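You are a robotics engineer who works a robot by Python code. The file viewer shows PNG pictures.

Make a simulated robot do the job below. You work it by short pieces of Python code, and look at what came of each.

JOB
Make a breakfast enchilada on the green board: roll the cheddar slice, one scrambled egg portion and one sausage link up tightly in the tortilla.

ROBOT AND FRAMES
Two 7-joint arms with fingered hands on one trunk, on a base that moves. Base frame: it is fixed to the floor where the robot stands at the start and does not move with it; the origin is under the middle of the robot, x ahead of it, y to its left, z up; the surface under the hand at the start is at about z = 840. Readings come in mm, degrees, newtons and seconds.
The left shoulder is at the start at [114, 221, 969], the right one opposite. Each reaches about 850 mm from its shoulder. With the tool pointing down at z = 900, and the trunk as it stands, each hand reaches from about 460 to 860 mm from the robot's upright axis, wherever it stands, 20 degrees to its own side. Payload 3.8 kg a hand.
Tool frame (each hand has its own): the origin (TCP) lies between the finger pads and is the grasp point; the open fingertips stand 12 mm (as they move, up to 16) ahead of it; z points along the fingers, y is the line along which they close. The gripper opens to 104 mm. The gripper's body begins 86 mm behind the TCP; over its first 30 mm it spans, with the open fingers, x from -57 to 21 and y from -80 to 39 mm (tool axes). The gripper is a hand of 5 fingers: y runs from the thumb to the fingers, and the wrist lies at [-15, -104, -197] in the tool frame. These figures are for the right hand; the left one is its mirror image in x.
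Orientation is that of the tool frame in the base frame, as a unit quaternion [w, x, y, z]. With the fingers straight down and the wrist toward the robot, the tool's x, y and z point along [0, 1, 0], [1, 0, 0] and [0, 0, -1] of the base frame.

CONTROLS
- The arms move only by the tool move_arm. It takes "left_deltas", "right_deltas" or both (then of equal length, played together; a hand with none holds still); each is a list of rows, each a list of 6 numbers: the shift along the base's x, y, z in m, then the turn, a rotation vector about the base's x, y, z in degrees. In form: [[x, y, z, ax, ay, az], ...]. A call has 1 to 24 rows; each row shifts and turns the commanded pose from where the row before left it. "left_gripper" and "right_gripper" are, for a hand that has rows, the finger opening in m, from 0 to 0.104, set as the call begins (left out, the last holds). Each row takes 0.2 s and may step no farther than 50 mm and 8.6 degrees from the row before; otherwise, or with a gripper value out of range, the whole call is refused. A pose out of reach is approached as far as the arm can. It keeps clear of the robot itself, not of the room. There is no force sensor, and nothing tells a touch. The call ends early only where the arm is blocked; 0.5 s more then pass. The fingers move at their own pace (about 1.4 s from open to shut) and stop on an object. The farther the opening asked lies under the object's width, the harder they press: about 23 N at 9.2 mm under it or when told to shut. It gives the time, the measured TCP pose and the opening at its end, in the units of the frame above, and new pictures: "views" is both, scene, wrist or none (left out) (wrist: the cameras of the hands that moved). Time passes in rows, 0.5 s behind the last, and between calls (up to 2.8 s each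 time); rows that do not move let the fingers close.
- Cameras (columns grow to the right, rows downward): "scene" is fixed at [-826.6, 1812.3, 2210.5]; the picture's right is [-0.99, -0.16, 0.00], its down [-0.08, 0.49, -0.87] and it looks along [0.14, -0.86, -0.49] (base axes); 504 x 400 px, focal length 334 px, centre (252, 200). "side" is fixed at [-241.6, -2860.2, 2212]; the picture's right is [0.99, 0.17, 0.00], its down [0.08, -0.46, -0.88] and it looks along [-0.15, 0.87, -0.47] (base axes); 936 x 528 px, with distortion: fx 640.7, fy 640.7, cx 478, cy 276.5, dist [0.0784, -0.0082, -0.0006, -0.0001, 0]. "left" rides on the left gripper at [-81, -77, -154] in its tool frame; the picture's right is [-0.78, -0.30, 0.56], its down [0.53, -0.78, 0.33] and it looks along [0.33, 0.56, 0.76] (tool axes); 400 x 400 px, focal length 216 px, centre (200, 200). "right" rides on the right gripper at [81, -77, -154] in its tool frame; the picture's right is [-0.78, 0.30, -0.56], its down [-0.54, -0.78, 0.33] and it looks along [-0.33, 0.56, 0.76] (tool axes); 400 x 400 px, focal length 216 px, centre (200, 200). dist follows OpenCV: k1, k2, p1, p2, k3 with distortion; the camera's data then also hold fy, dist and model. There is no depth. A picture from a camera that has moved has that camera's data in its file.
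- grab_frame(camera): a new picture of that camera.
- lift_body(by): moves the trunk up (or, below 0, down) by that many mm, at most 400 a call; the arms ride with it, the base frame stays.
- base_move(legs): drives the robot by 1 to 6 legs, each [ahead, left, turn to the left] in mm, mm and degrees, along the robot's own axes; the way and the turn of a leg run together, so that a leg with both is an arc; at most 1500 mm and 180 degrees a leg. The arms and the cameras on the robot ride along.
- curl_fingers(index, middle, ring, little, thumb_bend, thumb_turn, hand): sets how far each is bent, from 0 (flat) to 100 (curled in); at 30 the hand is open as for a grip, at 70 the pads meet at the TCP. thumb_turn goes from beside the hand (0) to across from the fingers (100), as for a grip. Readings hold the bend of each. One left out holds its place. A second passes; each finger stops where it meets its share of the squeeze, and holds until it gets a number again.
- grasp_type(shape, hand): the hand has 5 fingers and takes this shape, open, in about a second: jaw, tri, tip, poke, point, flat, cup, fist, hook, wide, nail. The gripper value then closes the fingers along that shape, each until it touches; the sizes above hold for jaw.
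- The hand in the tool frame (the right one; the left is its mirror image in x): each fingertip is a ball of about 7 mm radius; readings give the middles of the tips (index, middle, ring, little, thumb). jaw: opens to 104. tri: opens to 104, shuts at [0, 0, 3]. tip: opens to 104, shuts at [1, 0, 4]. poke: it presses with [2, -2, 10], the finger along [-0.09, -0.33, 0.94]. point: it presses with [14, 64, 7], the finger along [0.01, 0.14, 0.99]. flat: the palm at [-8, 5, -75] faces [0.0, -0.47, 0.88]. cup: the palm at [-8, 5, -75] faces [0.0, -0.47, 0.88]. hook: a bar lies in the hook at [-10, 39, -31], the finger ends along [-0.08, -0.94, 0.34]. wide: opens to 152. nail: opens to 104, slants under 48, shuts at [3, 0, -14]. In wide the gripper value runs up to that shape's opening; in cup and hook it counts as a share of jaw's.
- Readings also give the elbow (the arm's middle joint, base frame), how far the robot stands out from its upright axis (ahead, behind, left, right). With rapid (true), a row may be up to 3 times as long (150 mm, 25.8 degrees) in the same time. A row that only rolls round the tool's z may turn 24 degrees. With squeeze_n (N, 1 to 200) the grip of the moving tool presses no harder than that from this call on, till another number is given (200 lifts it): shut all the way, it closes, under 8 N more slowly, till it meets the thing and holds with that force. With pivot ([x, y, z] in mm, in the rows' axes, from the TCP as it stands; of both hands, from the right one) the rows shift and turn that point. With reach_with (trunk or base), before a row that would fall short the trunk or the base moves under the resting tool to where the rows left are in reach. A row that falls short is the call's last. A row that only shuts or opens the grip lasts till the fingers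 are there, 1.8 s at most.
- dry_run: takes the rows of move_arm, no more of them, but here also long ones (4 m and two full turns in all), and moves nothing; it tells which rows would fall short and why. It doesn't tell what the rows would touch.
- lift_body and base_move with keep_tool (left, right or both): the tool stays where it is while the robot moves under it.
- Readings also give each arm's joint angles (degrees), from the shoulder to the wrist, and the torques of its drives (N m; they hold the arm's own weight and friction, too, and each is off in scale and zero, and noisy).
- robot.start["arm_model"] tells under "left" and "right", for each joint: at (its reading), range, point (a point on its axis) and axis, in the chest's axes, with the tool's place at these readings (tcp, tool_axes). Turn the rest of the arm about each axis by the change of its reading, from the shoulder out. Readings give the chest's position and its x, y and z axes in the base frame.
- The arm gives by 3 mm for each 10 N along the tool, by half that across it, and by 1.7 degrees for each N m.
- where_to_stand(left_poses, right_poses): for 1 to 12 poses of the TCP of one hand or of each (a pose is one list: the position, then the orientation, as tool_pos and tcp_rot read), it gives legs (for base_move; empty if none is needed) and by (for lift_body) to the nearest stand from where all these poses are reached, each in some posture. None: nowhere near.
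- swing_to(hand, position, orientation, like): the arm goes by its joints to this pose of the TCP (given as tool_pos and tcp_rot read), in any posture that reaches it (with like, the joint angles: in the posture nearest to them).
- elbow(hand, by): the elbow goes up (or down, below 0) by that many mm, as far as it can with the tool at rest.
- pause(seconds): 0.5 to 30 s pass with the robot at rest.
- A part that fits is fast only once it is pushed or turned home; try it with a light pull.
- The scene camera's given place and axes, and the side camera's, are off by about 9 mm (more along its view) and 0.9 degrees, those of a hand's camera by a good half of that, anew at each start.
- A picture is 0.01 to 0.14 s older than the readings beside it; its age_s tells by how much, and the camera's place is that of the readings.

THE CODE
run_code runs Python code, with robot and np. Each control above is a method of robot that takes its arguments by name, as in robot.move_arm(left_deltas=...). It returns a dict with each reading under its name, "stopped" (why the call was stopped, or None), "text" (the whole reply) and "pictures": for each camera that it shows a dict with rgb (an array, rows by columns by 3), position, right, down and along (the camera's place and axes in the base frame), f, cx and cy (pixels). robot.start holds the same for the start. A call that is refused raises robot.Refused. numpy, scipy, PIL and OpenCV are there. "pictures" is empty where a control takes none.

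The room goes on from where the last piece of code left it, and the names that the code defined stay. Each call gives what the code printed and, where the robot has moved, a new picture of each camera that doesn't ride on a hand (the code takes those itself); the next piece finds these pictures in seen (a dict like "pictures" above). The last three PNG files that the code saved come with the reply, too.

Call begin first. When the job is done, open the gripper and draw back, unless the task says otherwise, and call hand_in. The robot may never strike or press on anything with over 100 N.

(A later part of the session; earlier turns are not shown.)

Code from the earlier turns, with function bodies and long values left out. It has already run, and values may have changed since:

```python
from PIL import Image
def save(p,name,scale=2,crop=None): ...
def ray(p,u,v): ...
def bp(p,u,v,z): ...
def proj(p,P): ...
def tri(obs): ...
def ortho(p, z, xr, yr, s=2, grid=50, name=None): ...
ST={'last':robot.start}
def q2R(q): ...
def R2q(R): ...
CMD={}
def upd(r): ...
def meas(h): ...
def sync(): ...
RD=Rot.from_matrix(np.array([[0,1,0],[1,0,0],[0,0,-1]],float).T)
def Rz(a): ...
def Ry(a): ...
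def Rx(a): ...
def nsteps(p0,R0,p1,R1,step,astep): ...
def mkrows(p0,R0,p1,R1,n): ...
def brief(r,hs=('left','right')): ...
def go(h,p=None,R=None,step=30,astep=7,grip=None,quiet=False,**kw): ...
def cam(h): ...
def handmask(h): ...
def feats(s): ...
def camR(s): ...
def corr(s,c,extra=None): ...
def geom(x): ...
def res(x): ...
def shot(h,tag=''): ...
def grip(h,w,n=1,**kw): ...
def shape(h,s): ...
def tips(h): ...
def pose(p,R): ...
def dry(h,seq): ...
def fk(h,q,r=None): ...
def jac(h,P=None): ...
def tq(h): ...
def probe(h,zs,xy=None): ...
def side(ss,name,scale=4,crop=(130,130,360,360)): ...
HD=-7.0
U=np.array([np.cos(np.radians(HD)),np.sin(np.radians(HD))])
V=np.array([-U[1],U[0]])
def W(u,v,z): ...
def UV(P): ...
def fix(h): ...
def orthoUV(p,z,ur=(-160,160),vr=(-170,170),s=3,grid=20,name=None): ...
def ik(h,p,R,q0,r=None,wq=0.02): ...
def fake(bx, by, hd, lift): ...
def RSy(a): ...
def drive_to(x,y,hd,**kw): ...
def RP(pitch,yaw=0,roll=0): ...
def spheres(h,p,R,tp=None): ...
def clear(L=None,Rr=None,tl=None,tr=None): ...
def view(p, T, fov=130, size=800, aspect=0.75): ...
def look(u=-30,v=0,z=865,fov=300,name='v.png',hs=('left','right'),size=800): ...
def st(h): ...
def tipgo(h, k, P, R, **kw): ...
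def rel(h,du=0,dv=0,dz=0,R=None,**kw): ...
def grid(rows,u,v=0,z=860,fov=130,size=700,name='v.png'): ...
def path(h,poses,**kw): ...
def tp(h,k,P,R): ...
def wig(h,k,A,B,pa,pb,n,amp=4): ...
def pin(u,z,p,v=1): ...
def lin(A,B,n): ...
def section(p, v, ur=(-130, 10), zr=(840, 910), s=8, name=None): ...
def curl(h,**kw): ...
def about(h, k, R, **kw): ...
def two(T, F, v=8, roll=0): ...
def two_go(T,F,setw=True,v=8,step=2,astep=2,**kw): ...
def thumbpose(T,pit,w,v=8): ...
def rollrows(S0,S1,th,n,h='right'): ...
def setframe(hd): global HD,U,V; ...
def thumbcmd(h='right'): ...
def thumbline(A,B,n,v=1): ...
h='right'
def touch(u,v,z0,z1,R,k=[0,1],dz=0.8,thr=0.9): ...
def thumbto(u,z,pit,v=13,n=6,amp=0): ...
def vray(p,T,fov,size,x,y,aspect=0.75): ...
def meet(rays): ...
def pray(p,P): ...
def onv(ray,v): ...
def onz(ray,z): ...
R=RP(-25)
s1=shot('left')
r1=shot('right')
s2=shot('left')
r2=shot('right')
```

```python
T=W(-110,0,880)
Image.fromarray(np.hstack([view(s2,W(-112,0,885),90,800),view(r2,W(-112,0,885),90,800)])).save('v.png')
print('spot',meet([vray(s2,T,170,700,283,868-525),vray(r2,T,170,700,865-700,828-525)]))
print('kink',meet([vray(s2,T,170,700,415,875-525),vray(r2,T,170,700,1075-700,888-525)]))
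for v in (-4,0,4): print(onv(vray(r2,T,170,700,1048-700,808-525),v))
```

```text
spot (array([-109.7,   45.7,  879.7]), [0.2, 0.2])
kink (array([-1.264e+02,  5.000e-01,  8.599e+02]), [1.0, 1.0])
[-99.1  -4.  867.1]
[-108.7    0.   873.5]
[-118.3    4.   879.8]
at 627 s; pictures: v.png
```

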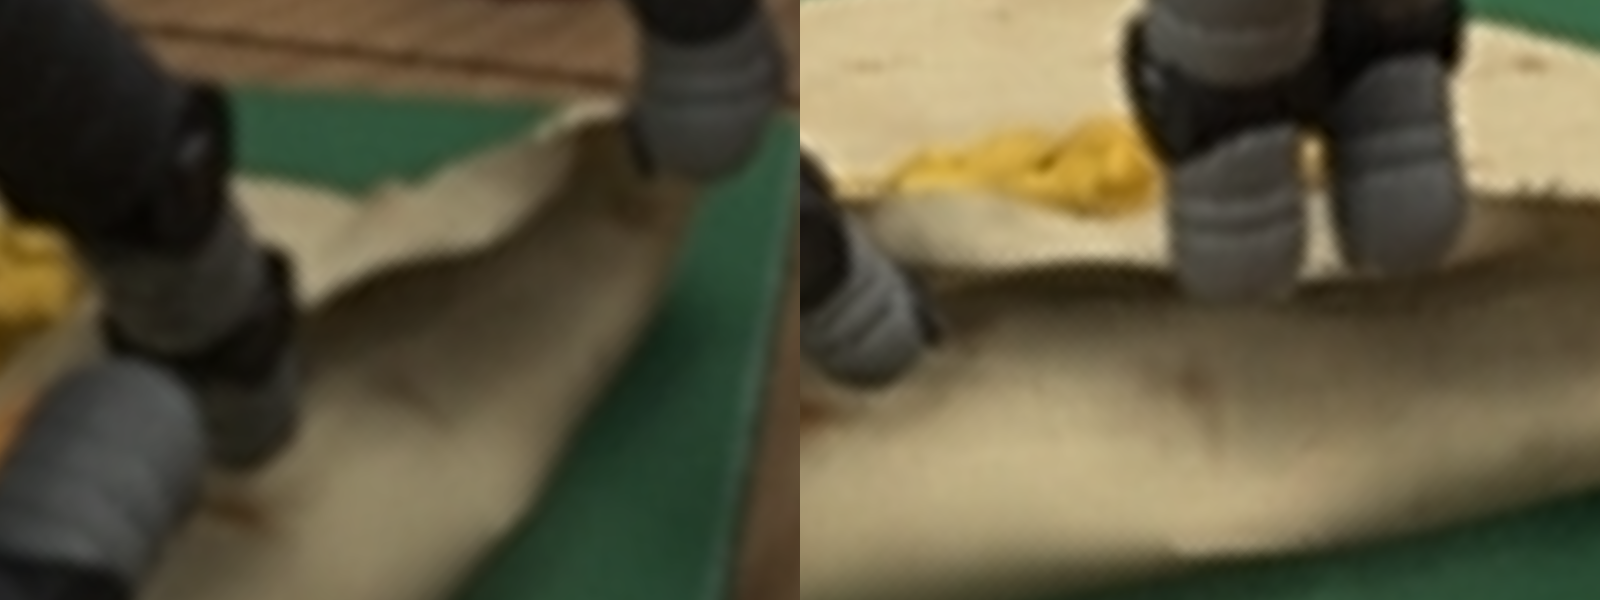

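```python
T=W(-112,0,885)
print('mark',meet([vray(s2,T,90,800,392,375),vray(r2,T,90,800,1187-800,377)]))
grip(h,30,2); fix(h)
R=RP(-34)
tipgo(h,[0,1],W(-142,2,886),R,step=4,astep=2,quiet=True); fix(h); st(h)
tipgo(h,[0,1],W(-131,2,885),R,step=2,quiet=True); st(h)
s1=shot('left'); r1=shot('right')
grid([[s1,r1]],-112,0,882,fov=120,size=800)
```

```text
mark (array([-111.7,    1.5,  875.8]), [0.6, 0.6])
right tcp [-164.7    3.4  876.4] err [0. 0. 0.] w 27.4 tips [[-143.8, 12.0, 885.0], [-144.5, -5.3, 885.7], [-202.2, -21.0, 918.7], [-181.9, 3.0, 861.0]] tq [8.73, 0.43, 5.51, 4.75, -1.18, -0.23, 0.03] elb [  76. -536. 1028.]
right tcp [-152.5    2.4  875.9] err [-0.9  0.3 -0.2] w 27.4 tips [[-131.5, 11.0, 884.4], [-132.3, -6.3, 885.1], [-189.8, -22.1, 918.3], [-169.7, 1.9, 860.6]] tq [8.89, 0.65, 5.79, 4.44, -1.11, -0.24, -0.04] elb [  79. -540. 1038.]
at 632 s; pictures: scene, side, v.png
```

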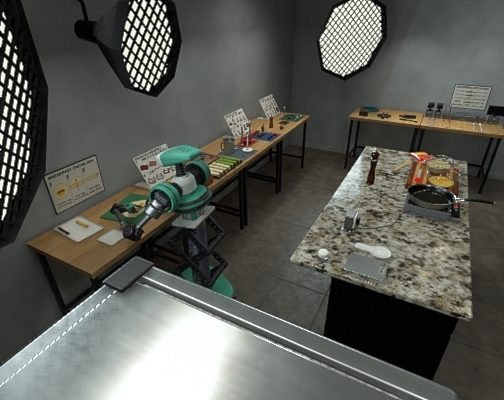

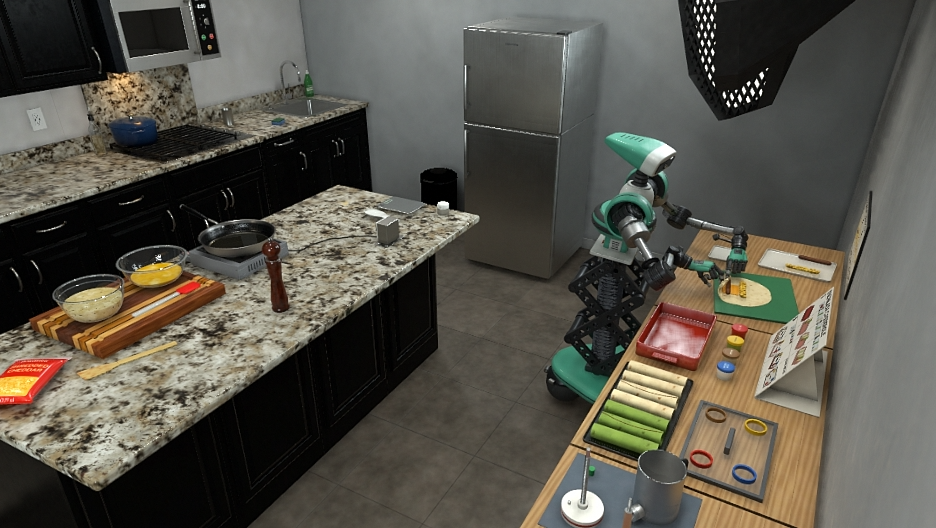

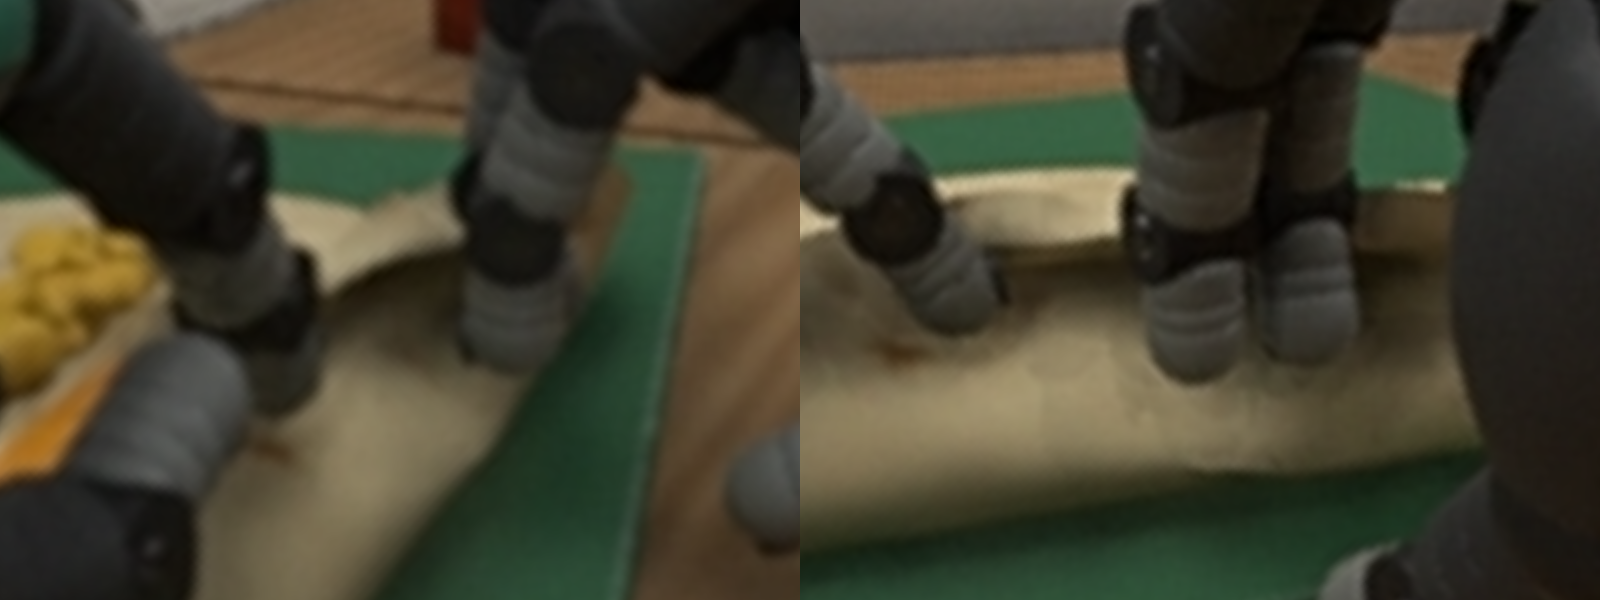

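```python
def fingto(u,z,pit,v=2,n=6,**kw):
    t=np.array(ST['last'][h+'_fingertips'])[[0,1]].mean(0); p0,R0=CMD[h]; A=UV(p0+R0.apply(t))
    p00=np.degrees((Rz(-HD)*R0*RD.inv()).as_rotvec()[1])
    ps=[tp(h,[0,1],W(*x[:3]),RP(x[3])) for x in lin(np.r_[A,p00],(u,v,z,pit),n)]
    path(h,ps,**kw); st(h)
fingto(-118,885,-32)
s1=shot('left'); r1=shot('right')
fingto(-106,887,-32)
s2=shot('left'); r2=shot('right')
grid([[s1,r1],[s2,r2]],-105,0,882,fov=140,size=700)
```

```text
right tcp [-1.393e+02  4.000e-01  8.759e+02] err [-0.5 -1.6 -0.9] w 27.4 tips [[-118.2, 9.0, 883.8], [-118.9, -8.3, 884.6], [-175.5, -24.0, 919.3], [-157.0, -0.0, 861.1]] tq [10.03, 1.13, 5.92, 4.59, -1.01, -0.19, -0.02] elb [  82. -539. 1040.]
right tcp [-1.253e+02  8.000e-01  8.782e+02] err [ 1.6 -1.2 -0.6] w 29.4 tips [[-104.1, 9.4, 886.0], [-104.8, -7.9, 886.8], [-161.3, -23.5, 921.8], [-140.3, 0.9, 867.2]] tq [10.01, 0.25, 5.7, 3.6, -1.17, -0.05, 0.08] elb [  86. -536. 1042.]
at 636 s; pictures: scene, side, v.png
```

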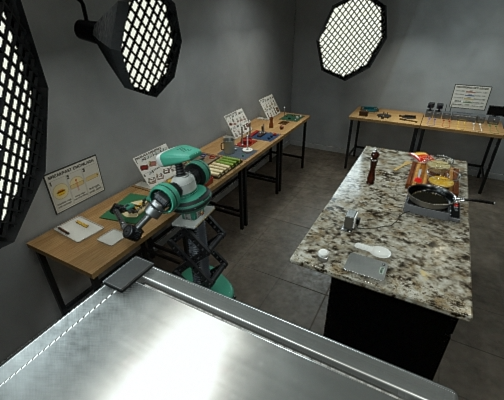

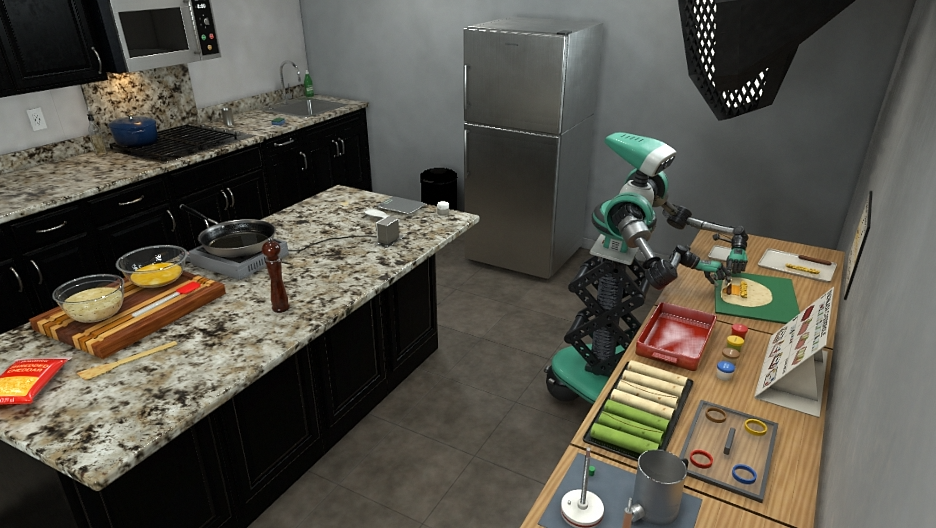

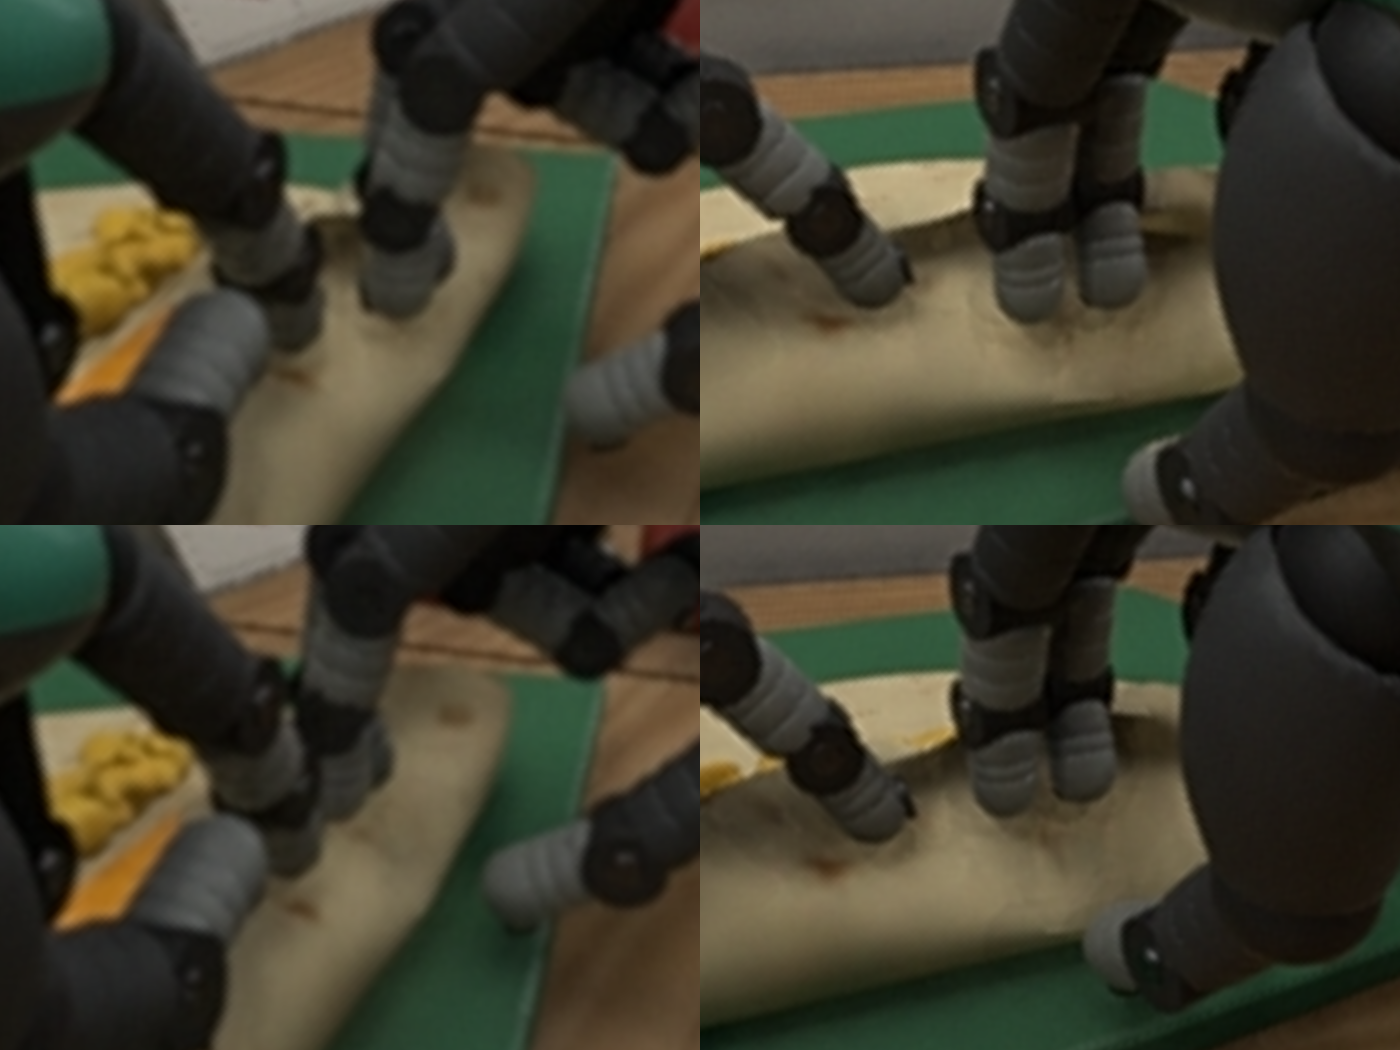

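```python
print(ST['last']['right_fingertips'],ST['last']['right_bend'])
def both(dl,dr,n):
    rl=[list(np.r_[(dl[0]*U+dl[1]*V)/1000/n,dl[2]/1000/n,0,0,0])]*n
    rr=[list(np.r_[(dr[0]*U+dr[1]*V)/1000/n,dr[2]/1000/n,0,0,0])]*n
    r=upd(robot.move_arm(left_deltas=rl,right_deltas=rr))
    if r['stopped']: print(r['text'])
    for hh,d in(('left',dl),('right',dr)): CMD[hh]=(CMD[hh][0]+np.r_[d[0]*U+d[1]*V,d[2]],CMD[hh][1])
    st('left'); st('right')
both((10,0,1.5),(11,0,1),6)
s1=shot('left'); r1=shot('right')
both((9,0,0),(10,0,0),6)
s2=shot('left'); r2=shot('right')
grid([[s1,r1],[s2,r2]],-90,0,880,fov=140,size=700)
```

```text
[[8.6, 22.1, 4.6], [-8.7, 21.9, 3.6], [-24.5, -7.4, -56.0], [-36.6, -8.6, -62.1], [0.1, -18.6, 1.3]] [58.0, 58.0, 95.0, 96.0, 59.0, 100.0]
left tcp [-82.5  95.2 864.8] err [-1.7 -1.8  0.4] w 0.0 tips [[-96.3, 37.3, 888.8], [-73.7, 123.1, 914.9], [-59.1, 127.1, 918.6], [-100.9, 76.7, 901.4]] tq [12.17, 0.7, 5.75, 4.0, 0.85, 0.41, 0.1] elb [240. 216. 984.]
right tcp [-115.1    1.4  880. ] err [ 0.8 -0.7  0.2] w 28.9 tips [[-94.4, 10.1, 888.6], [-94.6, -7.3, 888.6], [-151.1, -23.1, 923.6], [-132.5, 1.3, 865.9]] tq [10.27, 0.29, 6.29, 3.76, -1.08, -0.14, 0.0] elb [  88. -538. 1041.]
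left tcp [-72.2  95.9 863.2] err [-0.4 -1.1 -1.2] w 96.1 tips [[-84.2, 37.5, 886.5], [-63.3, 123.8, 913.3], [-48.7, 127.8, 916.9], [-90.5, 77.4, 899.9]] tq [12.47, 1.31, 5.73, 4.67, 0.87, 0.36, 0.15] elb [245. 210. 982.]
right tcp [-105.8    0.   880.6] err [-0.  -2.   0.8] w 30.5 tips [[-85.2, 8.7, 889.2], [-85.5, -9.0, 889.2], [-141.8, -24.4, 924.2], [-123.9, 0.0, 865.5]] tq [10.34, 1.07, 6.42, 3.59, -1.03, -0.14, -0.02] elb [  95. -536. 1048.]
at 639 s; pictures: scene, side, v.png
```

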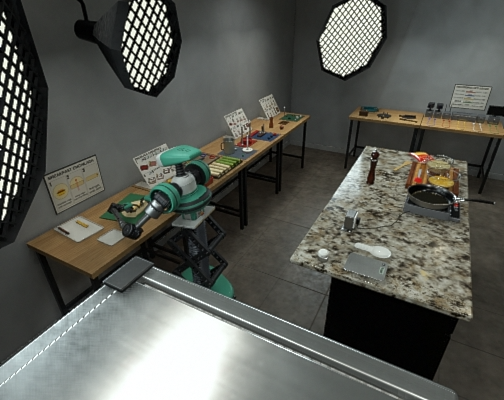

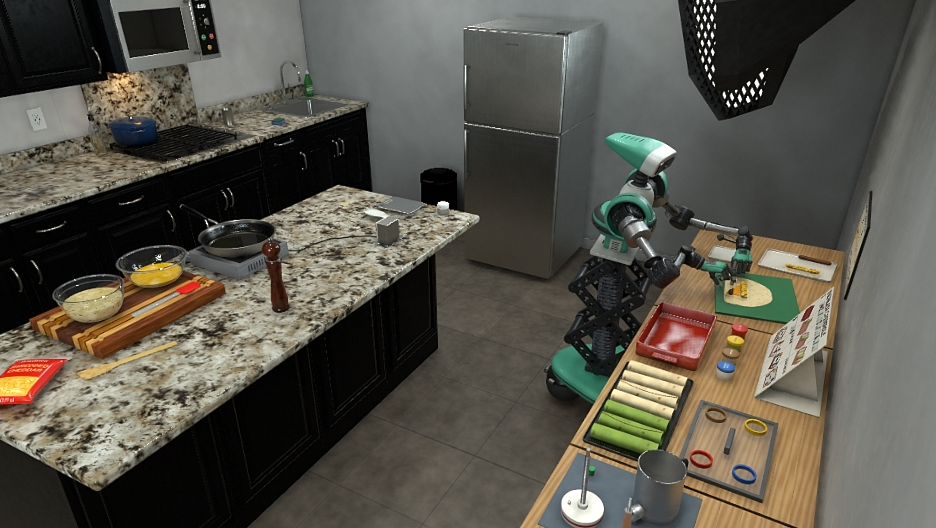

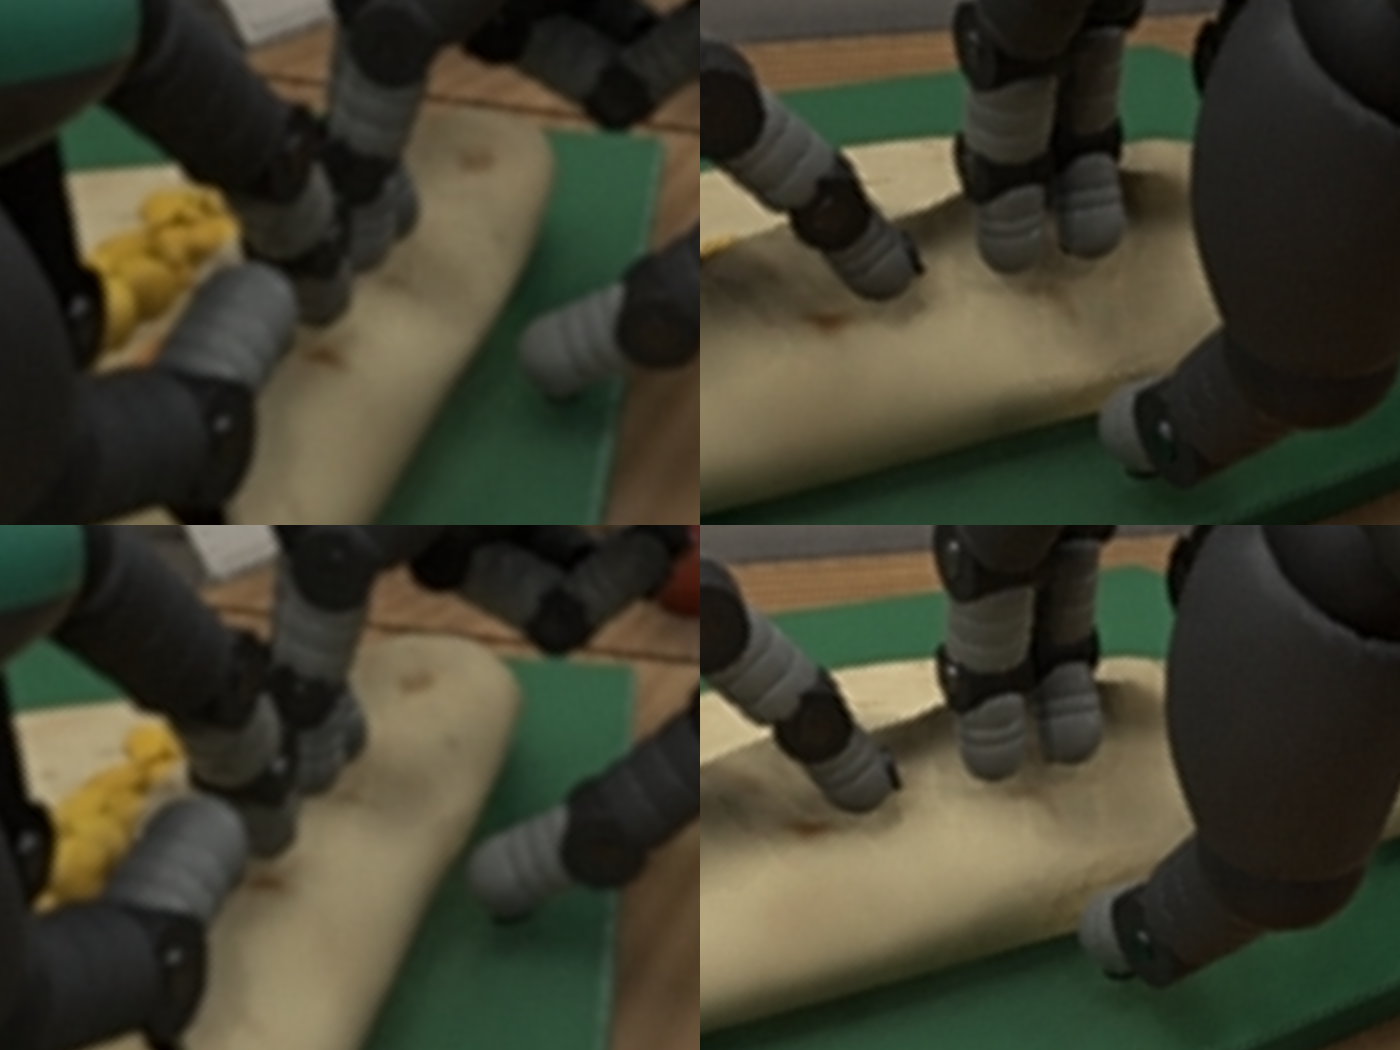

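```python
rel('left',dz=8,du=-2,step=2,quiet=True); st('left')
r1=shot('right')
rel('left',dz=25,dv=45,step=10,quiet=True); fix('left')
go('left',W(-10,150,925),RP(-40,-90),step=15,astep=4,quiet=True)
shape('left','fist'); fix('left')
go('left',W(8,130,908),RP(-58,-90),step=10,astep=4,quiet=True); st('left'); print(clear())
sl=shot('left'); sr=shot('right')
grid([[r1,sr]],-90,0,880,fov=170,size=700)
section(sl,62,ur=(-140,-10),zr=(845,910),s=8,name='s.png'); print(UV(sl['position']))
```

```text
left tcp [-73.9  95.  871.6] err [-0.1 -1.9 -0.8] w 96.1 tips [[-87.1, 37.5, 894.2], [-65.0, 122.7, 921.8], [-50.5, 126.7, 925.5], [-92.3, 76.4, 908.2]] tq [12.66, 1.25, 5.85, 4.46, 0.87, 0.36, 0.17] elb [248. 208. 982.]
left tcp [  9.9 130.1 908.7] err [1.9 0.1 0.7] w 0.3 tips [[5.0, 182.1, 934.5], [20.1, 182.8, 933.5], [35.6, 188.2, 932.3], [-10.4, 137.5, 933.7]] tq [14.66, 1.36, 2.59, 5.46, 1.1, -0.21, 0.2] elb [279. 130. 995.]
(126, 32, 4, 874, 854)
[-75.42402731 298.61619536 923.32828357]
at 647 s; pictures: scene, side, v.png, s.png
```

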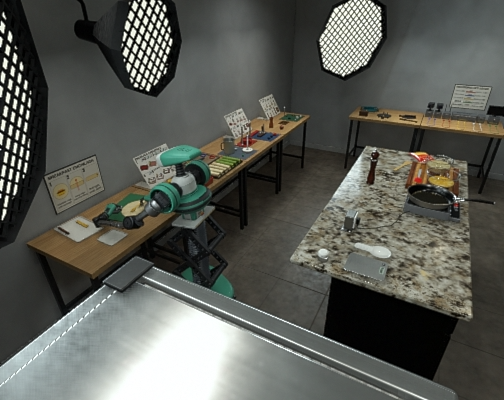

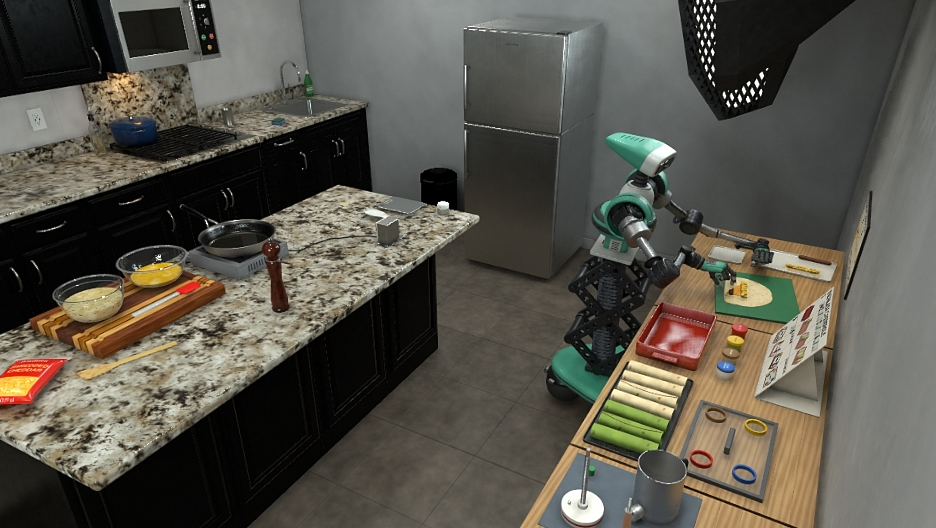

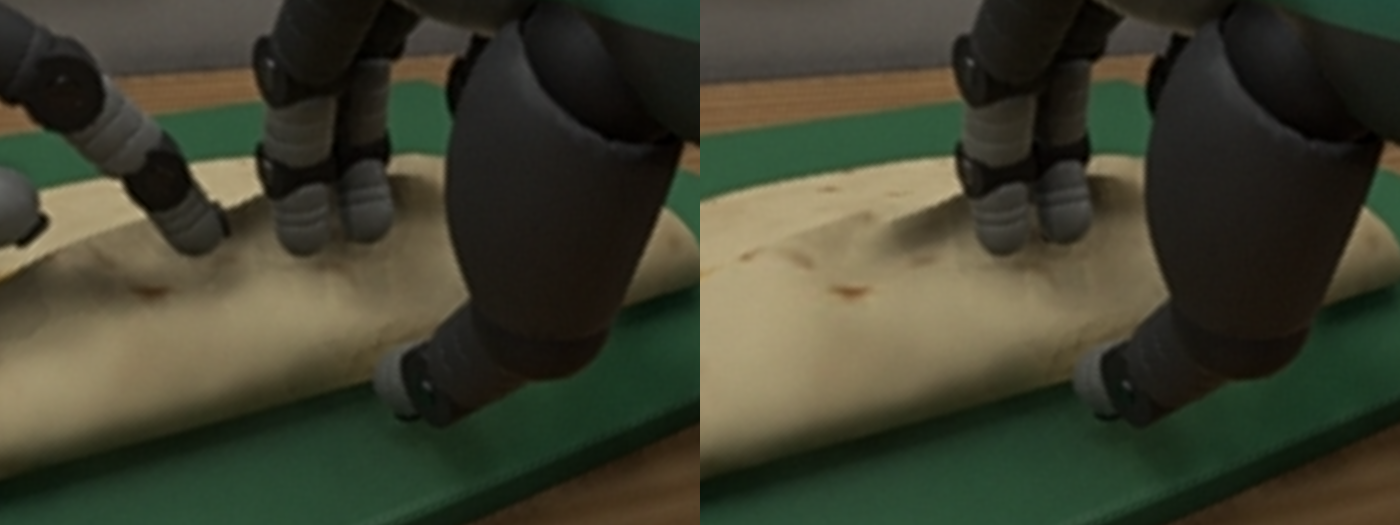

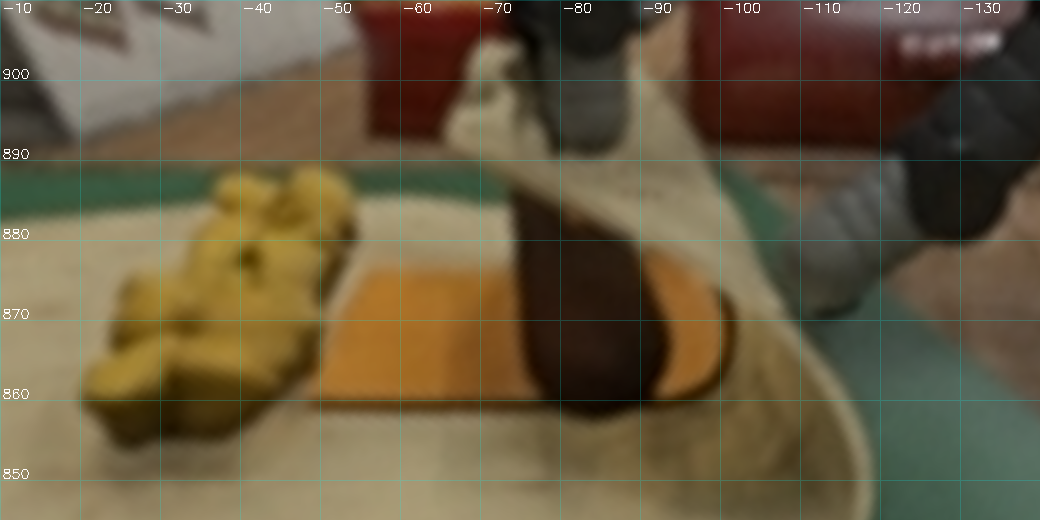

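```python
LCAM=(W(8,130,908),RP(-58,-90))
def left_in(u,v,z,pit=-22):
    go('left',W(u+70,150,925),RP(-40,-90),step=15,astep=4,quiet=True)
    shape('left','point'); upd(robot.pause(seconds=0.5)); fix('left')
    tipgo('left',0,W(u,v+25,z+25),RP(pit,-90),step=15,astep=4,quiet=True); fix('left')
    tipgo('left',0,W(u,v,z),RP(pit,-90),step=5,quiet=True); st('left'); print(clear()); fix('left')
def left_out(uc,z=908,pit=-58,v=130):
    rel('left',dz=8,step=2,quiet=True)
    rel('left',dz=25,dv=45,step=10,quiet=True); fix('left')
    go('left',W(uc+65,150,930),RP(-40,-90),step=15,astep=4,quiet=True)
    shape('left','fist'); fix('left')
    go('left',W(uc+84,v,z),RP(pit,-90),step=10,astep=4,quiet=True); st('left'); print(clear())
def lpress(zmin,thr=0.7,dz=1):
    q0=np.array(ST['last']['left_joint torques']); out=[]
    while UV(CMD['left'][0]+CMD['left'][1].apply(ST['last']['left_fingertips'][0]))[2]>zmin:
        rel('left',dz=-dz,step=1,quiet=True); q=np.array(ST['last']['left_joint torques'])
        d=(q0[0]-q[0]+q0[2]-q[2])/2; out.append((np.round(UV(tips('left'))[0],1).tolist(),round(float(d),2),round(float(meas('left')[0][2]-CMD['left'][0][2]),1)))
        if d>thr: break
    print(out)
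left_in(-85,40,897)
tipgo('left',0,W(-85,40,891),RP(-22,-90),step=2,quiet=True); st('left')
lpress(884.5)
s2=shot('left'); r2=shot('right')
grid([[s2,r2]],-85,10,880,fov=140,size=800)
```

```text
left tcp [-69.7  98.5 873.1] err [ 1.3  0.5 -0.2] w 0.3 tips [[-84.0, 40.4, 896.4], [-59.2, 125.0, 922.7], [-44.4, 131.9, 927.5], [-87.5, 80.3, 909.5]] tq [12.41, 0.87, 5.92, 4.52, 0.91, 0.38, 0.15] elb [251. 210. 987.]
(10, 0, 1, 887, 854)
left tcp [-71.7  97.6 868.9] err [-0.7 -0.5  1.6] w 0.3 tips [[-85.7, 39.5, 892.6], [-61.6, 124.6, 918.3], [-47.0, 131.6, 923.1], [-89.5, 79.5, 905.4]] tq [12.75, 1.46, 6.33, 4.66, 1.01, 0.42, 0.12] elb [248. 214. 985.]
[([-86.9, 40.2, 891.7], 0.44, 1.6), ([-85.5, 39.4, 889.7], 0.38, 0.6), ([-85.4, 39.4, 889.4], 0.27, 1.3), ([-86.1, 39.1, 887.6], 0.59, 0.5), ([-86.3, 39.1, 887.4], 0.32, -0.0), ([-84.7, 36.8, 887.0], 1.16, 1.8)]
at 658 s; pictures: scene, side, v.png
```

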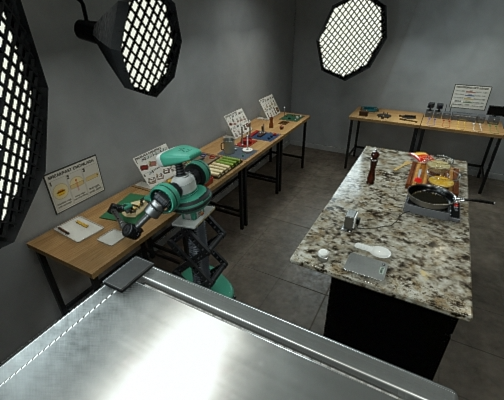

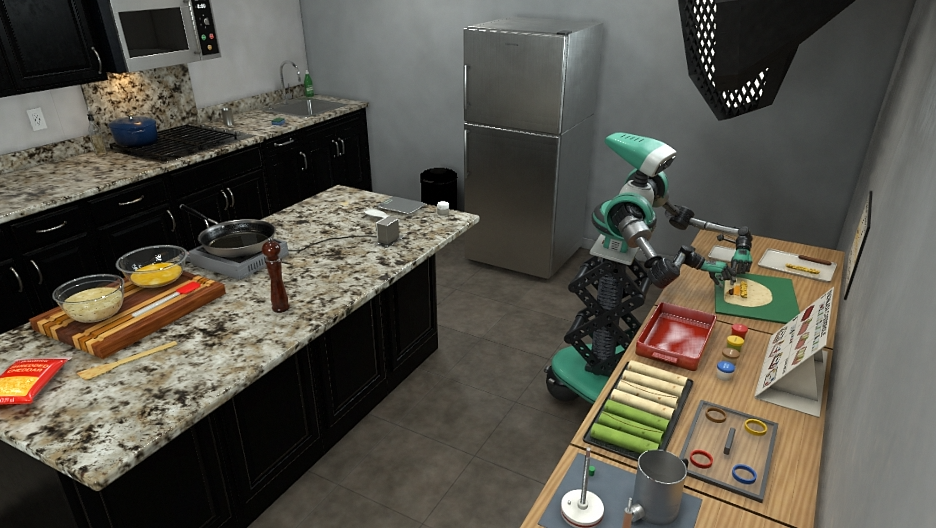

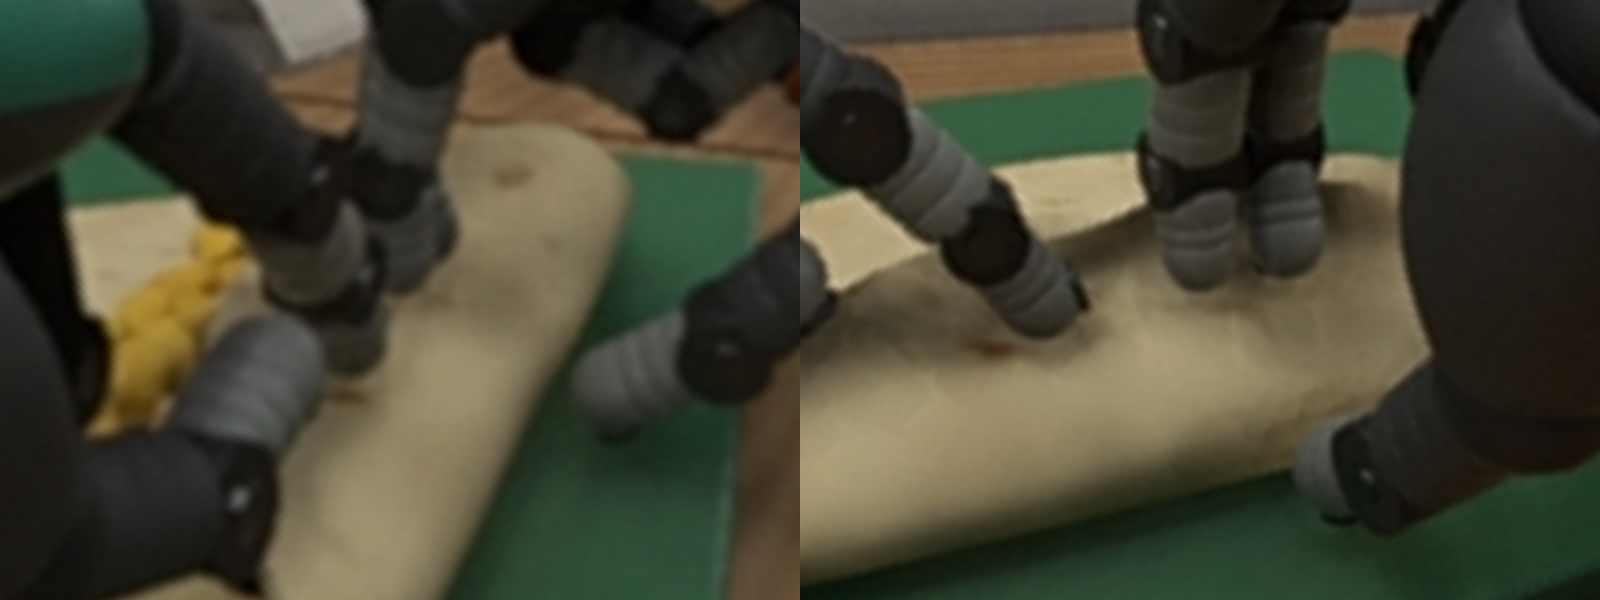

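```python
fix(h)
fingto(-99,897,-30,v=3,n=6)
s1=shot('left'); r1=shot('right')
fingto(-102,891,-30,v=3,n=4)
s2=shot('left'); r2=shot('right')
grid([[s1,r1],[s2,r2]],-90,5,882,fov=120,size=700)
```

```text
right tcp [-118.8    6.8  889.4] err [ 1.3  3.6 -0.3] w 30.9 tips [[-97.8, 15.5, 897.2], [-97.6, -2.2, 896.2], [-153.1, -17.8, 934.2], [-137.4, 6.8, 875.0]] tq [10.55, 0.34, 6.3, 3.78, -1.02, -0.17, -0.03] elb [  93. -535. 1048.]
right tcp [-122.7    4.1  883.7] err [0.3 0.9 0. ] w 30.9 tips [[-101.7, 12.8, 891.5], [-101.6, -4.9, 890.5], [-157.1, -20.5, 928.5], [-141.3, 4.1, 869.3]] tq [9.96, 0.96, 6.23, 4.24, -1.13, -0.04, 0.06] elb [  89. -536. 1047.]
at 661 s; pictures: scene, side, v.png
```

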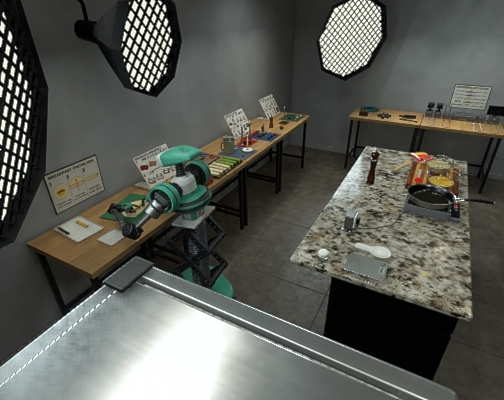

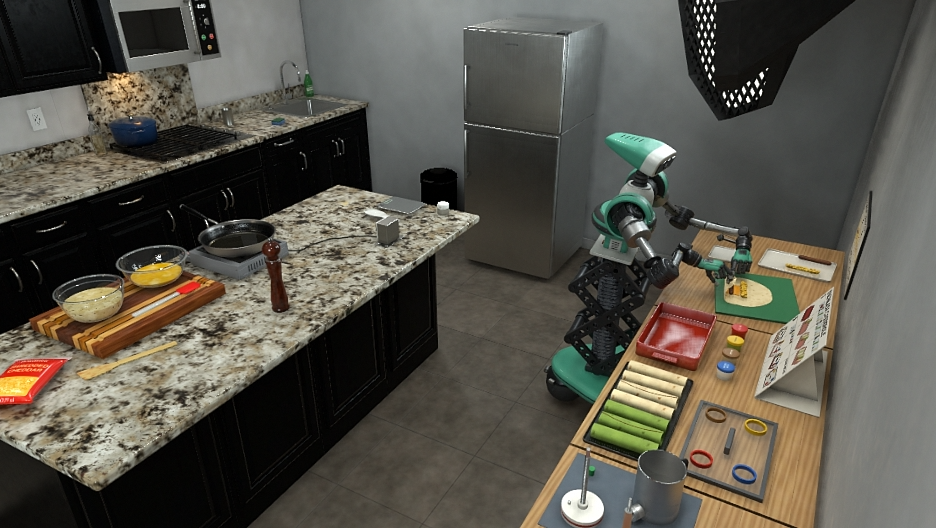

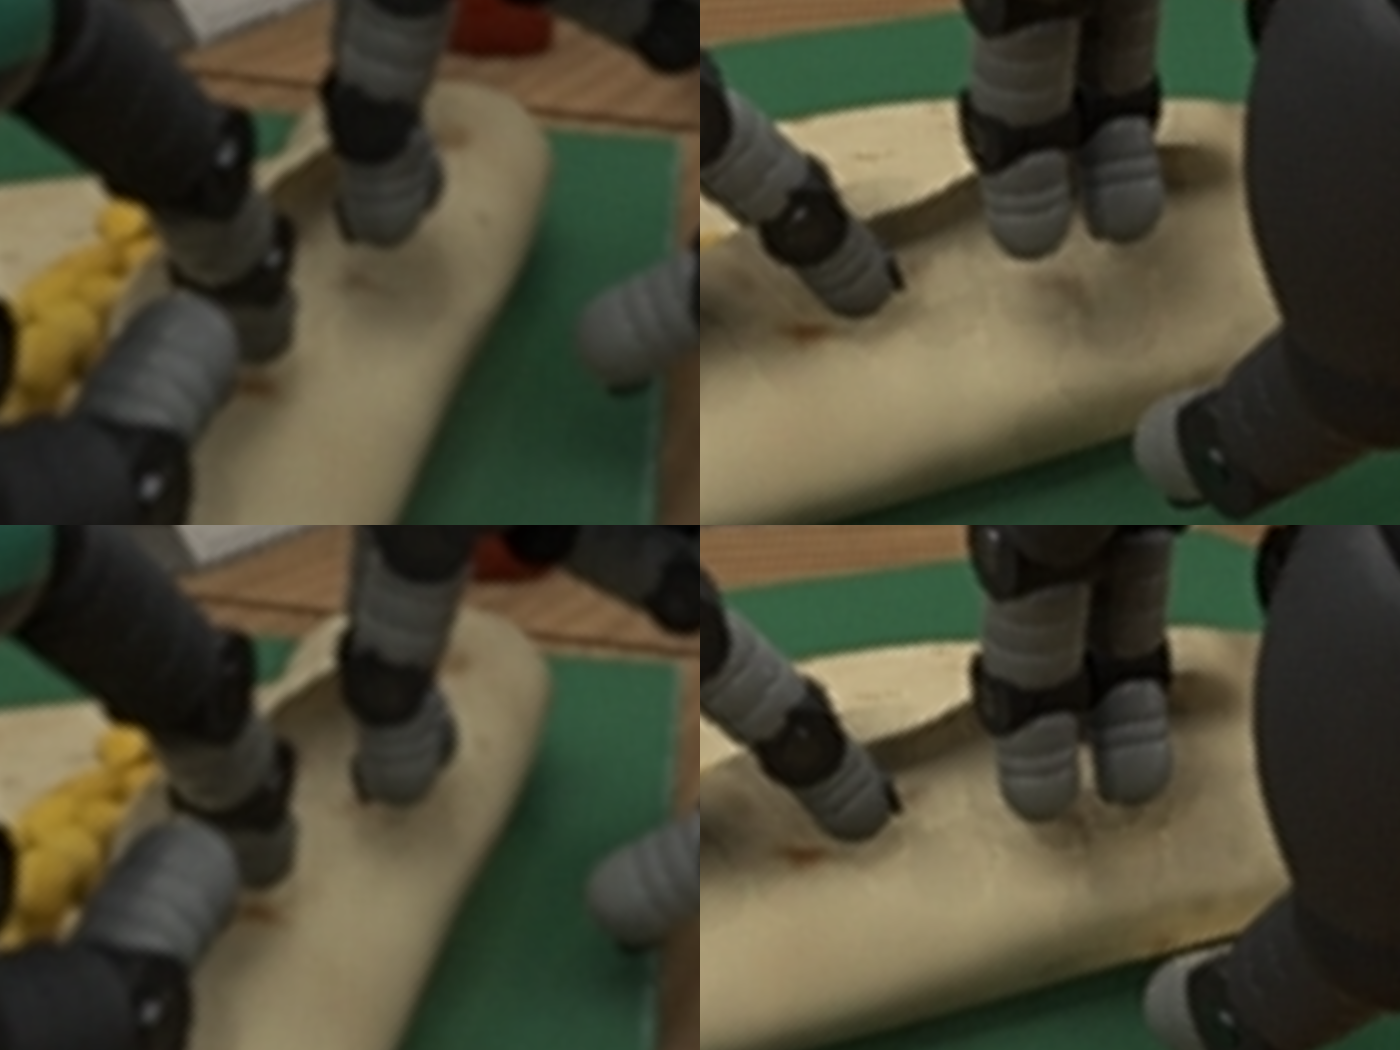

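```python
fingto(-96,891,-30,v=3,n=3)
fingto(-93,887,-30,v=3,n=3)
r1=shot('right')
left_out(-78)
sl=shot('left'); sr=shot('right')
grid([[r1,sr]],-90,0,880,fov=150,size=700)
section(sl,62,ur=(-140,-10),zr=(845,910),s=8,name='s.png'); print(UV(sl['position']))
```

```text
right tcp [-114.6    4.5  881.2] err [ 2.5  1.4 -2.5] w 30.9 tips [[-93.6, 13.2, 889.0], [-93.4, -4.4, 888.0], [-148.9, -20.1, 926.0], [-133.2, 4.6, 866.8]] tq [10.4, 0.84, 6.36, 4.07, -1.14, -0.11, -0.02] elb [  93. -536. 1043.]
right tcp [-113.7    4.5  880.1] err [0.3 1.3 0.4] w 31.2 tips [[-92.7, 13.1, 887.9], [-92.6, -4.6, 886.9], [-148.2, -19.9, 924.9], [-132.3, 4.6, 865.7]] tq [9.59, 0.26, 5.9, 3.72, -0.97, -0.04, 0.03] elb [  91. -537. 1045.]
left tcp [  4.6 129.  909.1] err [-1.4 -1.   1.1] w 0.1 tips [[-0.8, 181.2, 935.7], [14.9, 180.9, 933.4], [30.1, 188.1, 933.8], [-15.7, 135.7, 935.0]] tq [15.25, 1.02, 2.74, 5.62, 1.13, -0.26, 0.15] elb [275. 136. 992.]
(127, 32, 4, 874, 854)
[-78.95488294 298.95666103 922.02393945]
at 671 s; pictures: scene, side, v.png, s.png
```

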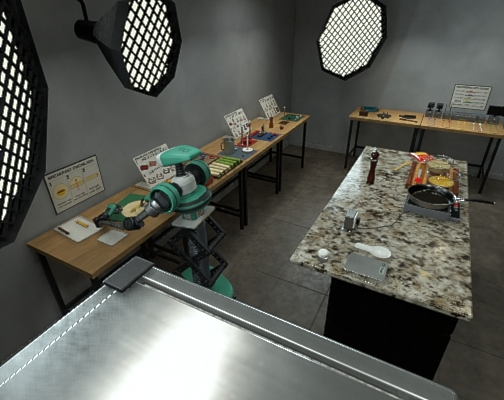

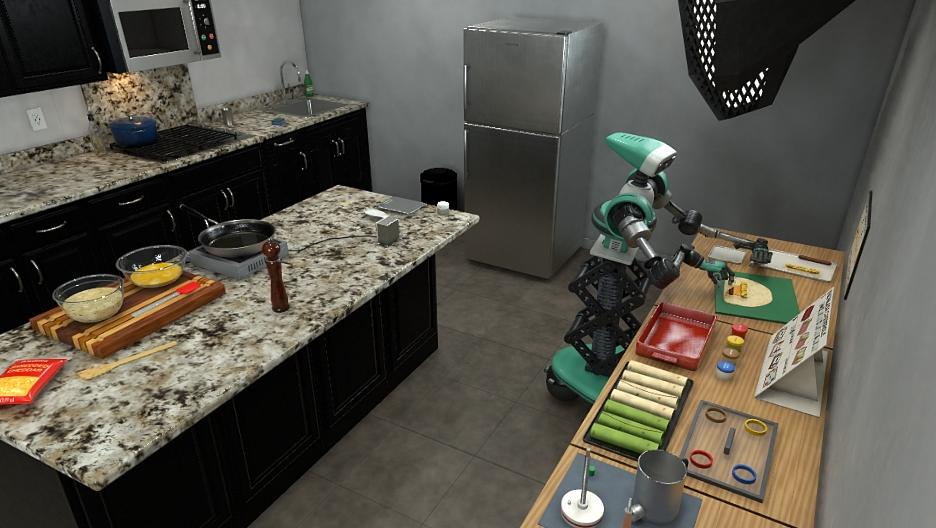

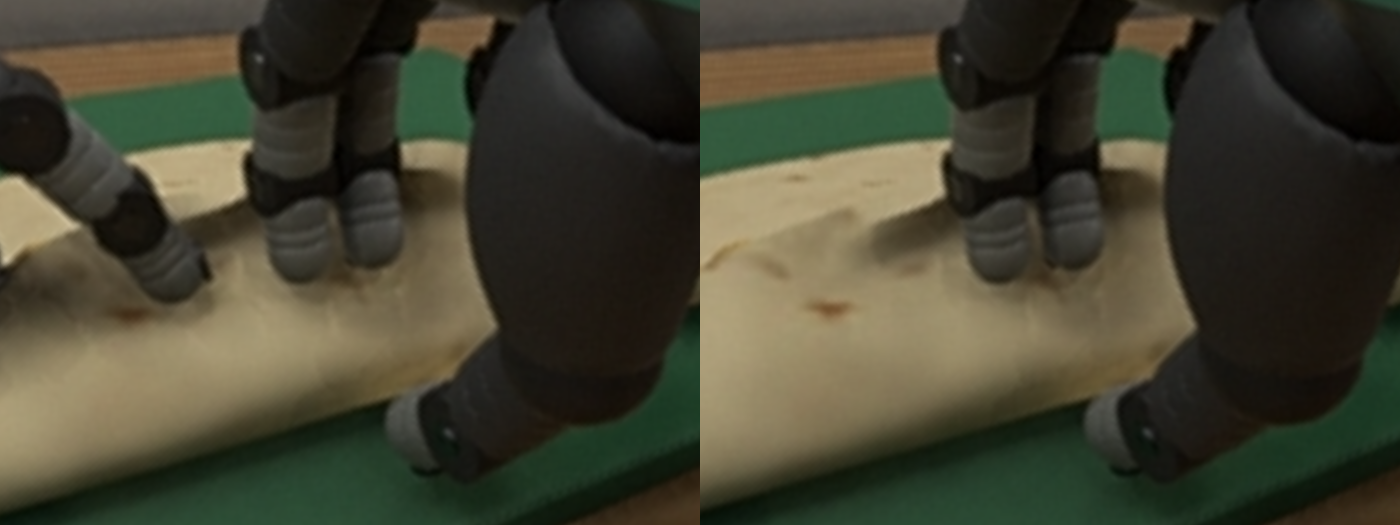

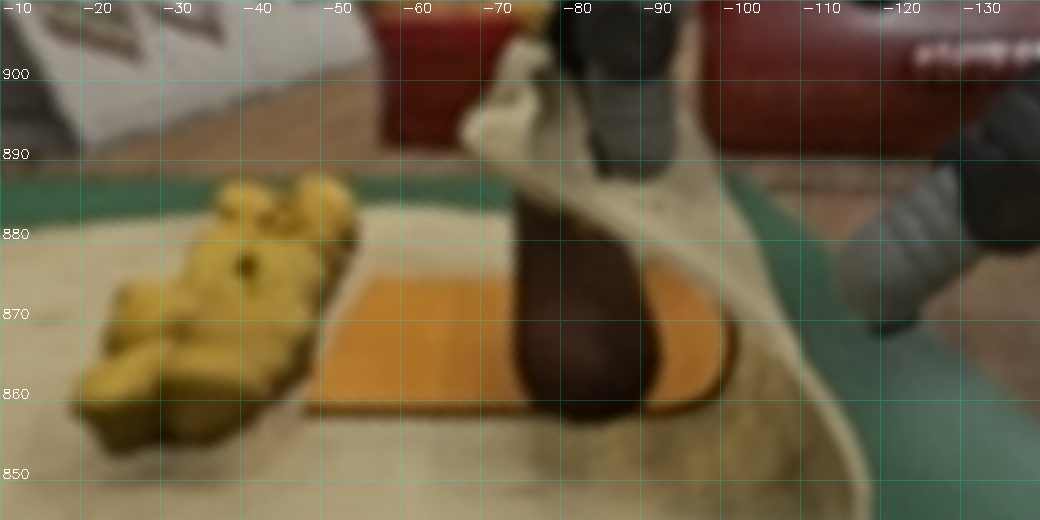

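```python
def endv(ss,v=62,ur=(-130,-10),zr=(845,910),s=6.5,name='s.png',cols=2):
    ims=[section(x,v,ur=ur,zr=zr,s=s) for x in ss]
    while len(ims)%cols: ims.append(np.zeros_like(ims[0]))
    Image.fromarray(np.vstack([np.hstack(ims[i:i+cols]) for i in range(0,len(ims),cols)])).save(name)
fix(h)
fingto(-80,889,-30,v=3,n=6); s1=shot('left')
fingto(-69,888,-28,v=3,n=6); s2=shot('left')
endv([s1,s2])
sr=shot('right'); grid([[sr]],-75,0,875,fov=200,size=800)
```

```text
right tcp [-99.4   3.3 879.6] err [ 1.8  0.1 -1.8] w 31.2 tips [[-78.4, 12.0, 887.5], [-78.1, -5.9, 886.9], [-133.8, -21.2, 924.4], [-117.9, 3.4, 865.2]] tq [10.25, 0.41, 5.93, 3.03, -0.7, -0.15, -0.05] elb [  92. -536. 1047.]
right tcp [-89.4   3.6 881.4] err [1.  0.4 0.2] w 31.0 tips [[-68.2, 12.2, 888.6], [-68.0, -5.7, 888.1], [-122.7, -20.7, 927.2], [-108.4, 3.8, 867.5]] tq [10.54, 0.28, 6.39, 3.12, -0.71, -0.1, -0.05] elb [ 100. -534. 1051.]
at 675 s; pictures: scene, side, s.png, v.png
```

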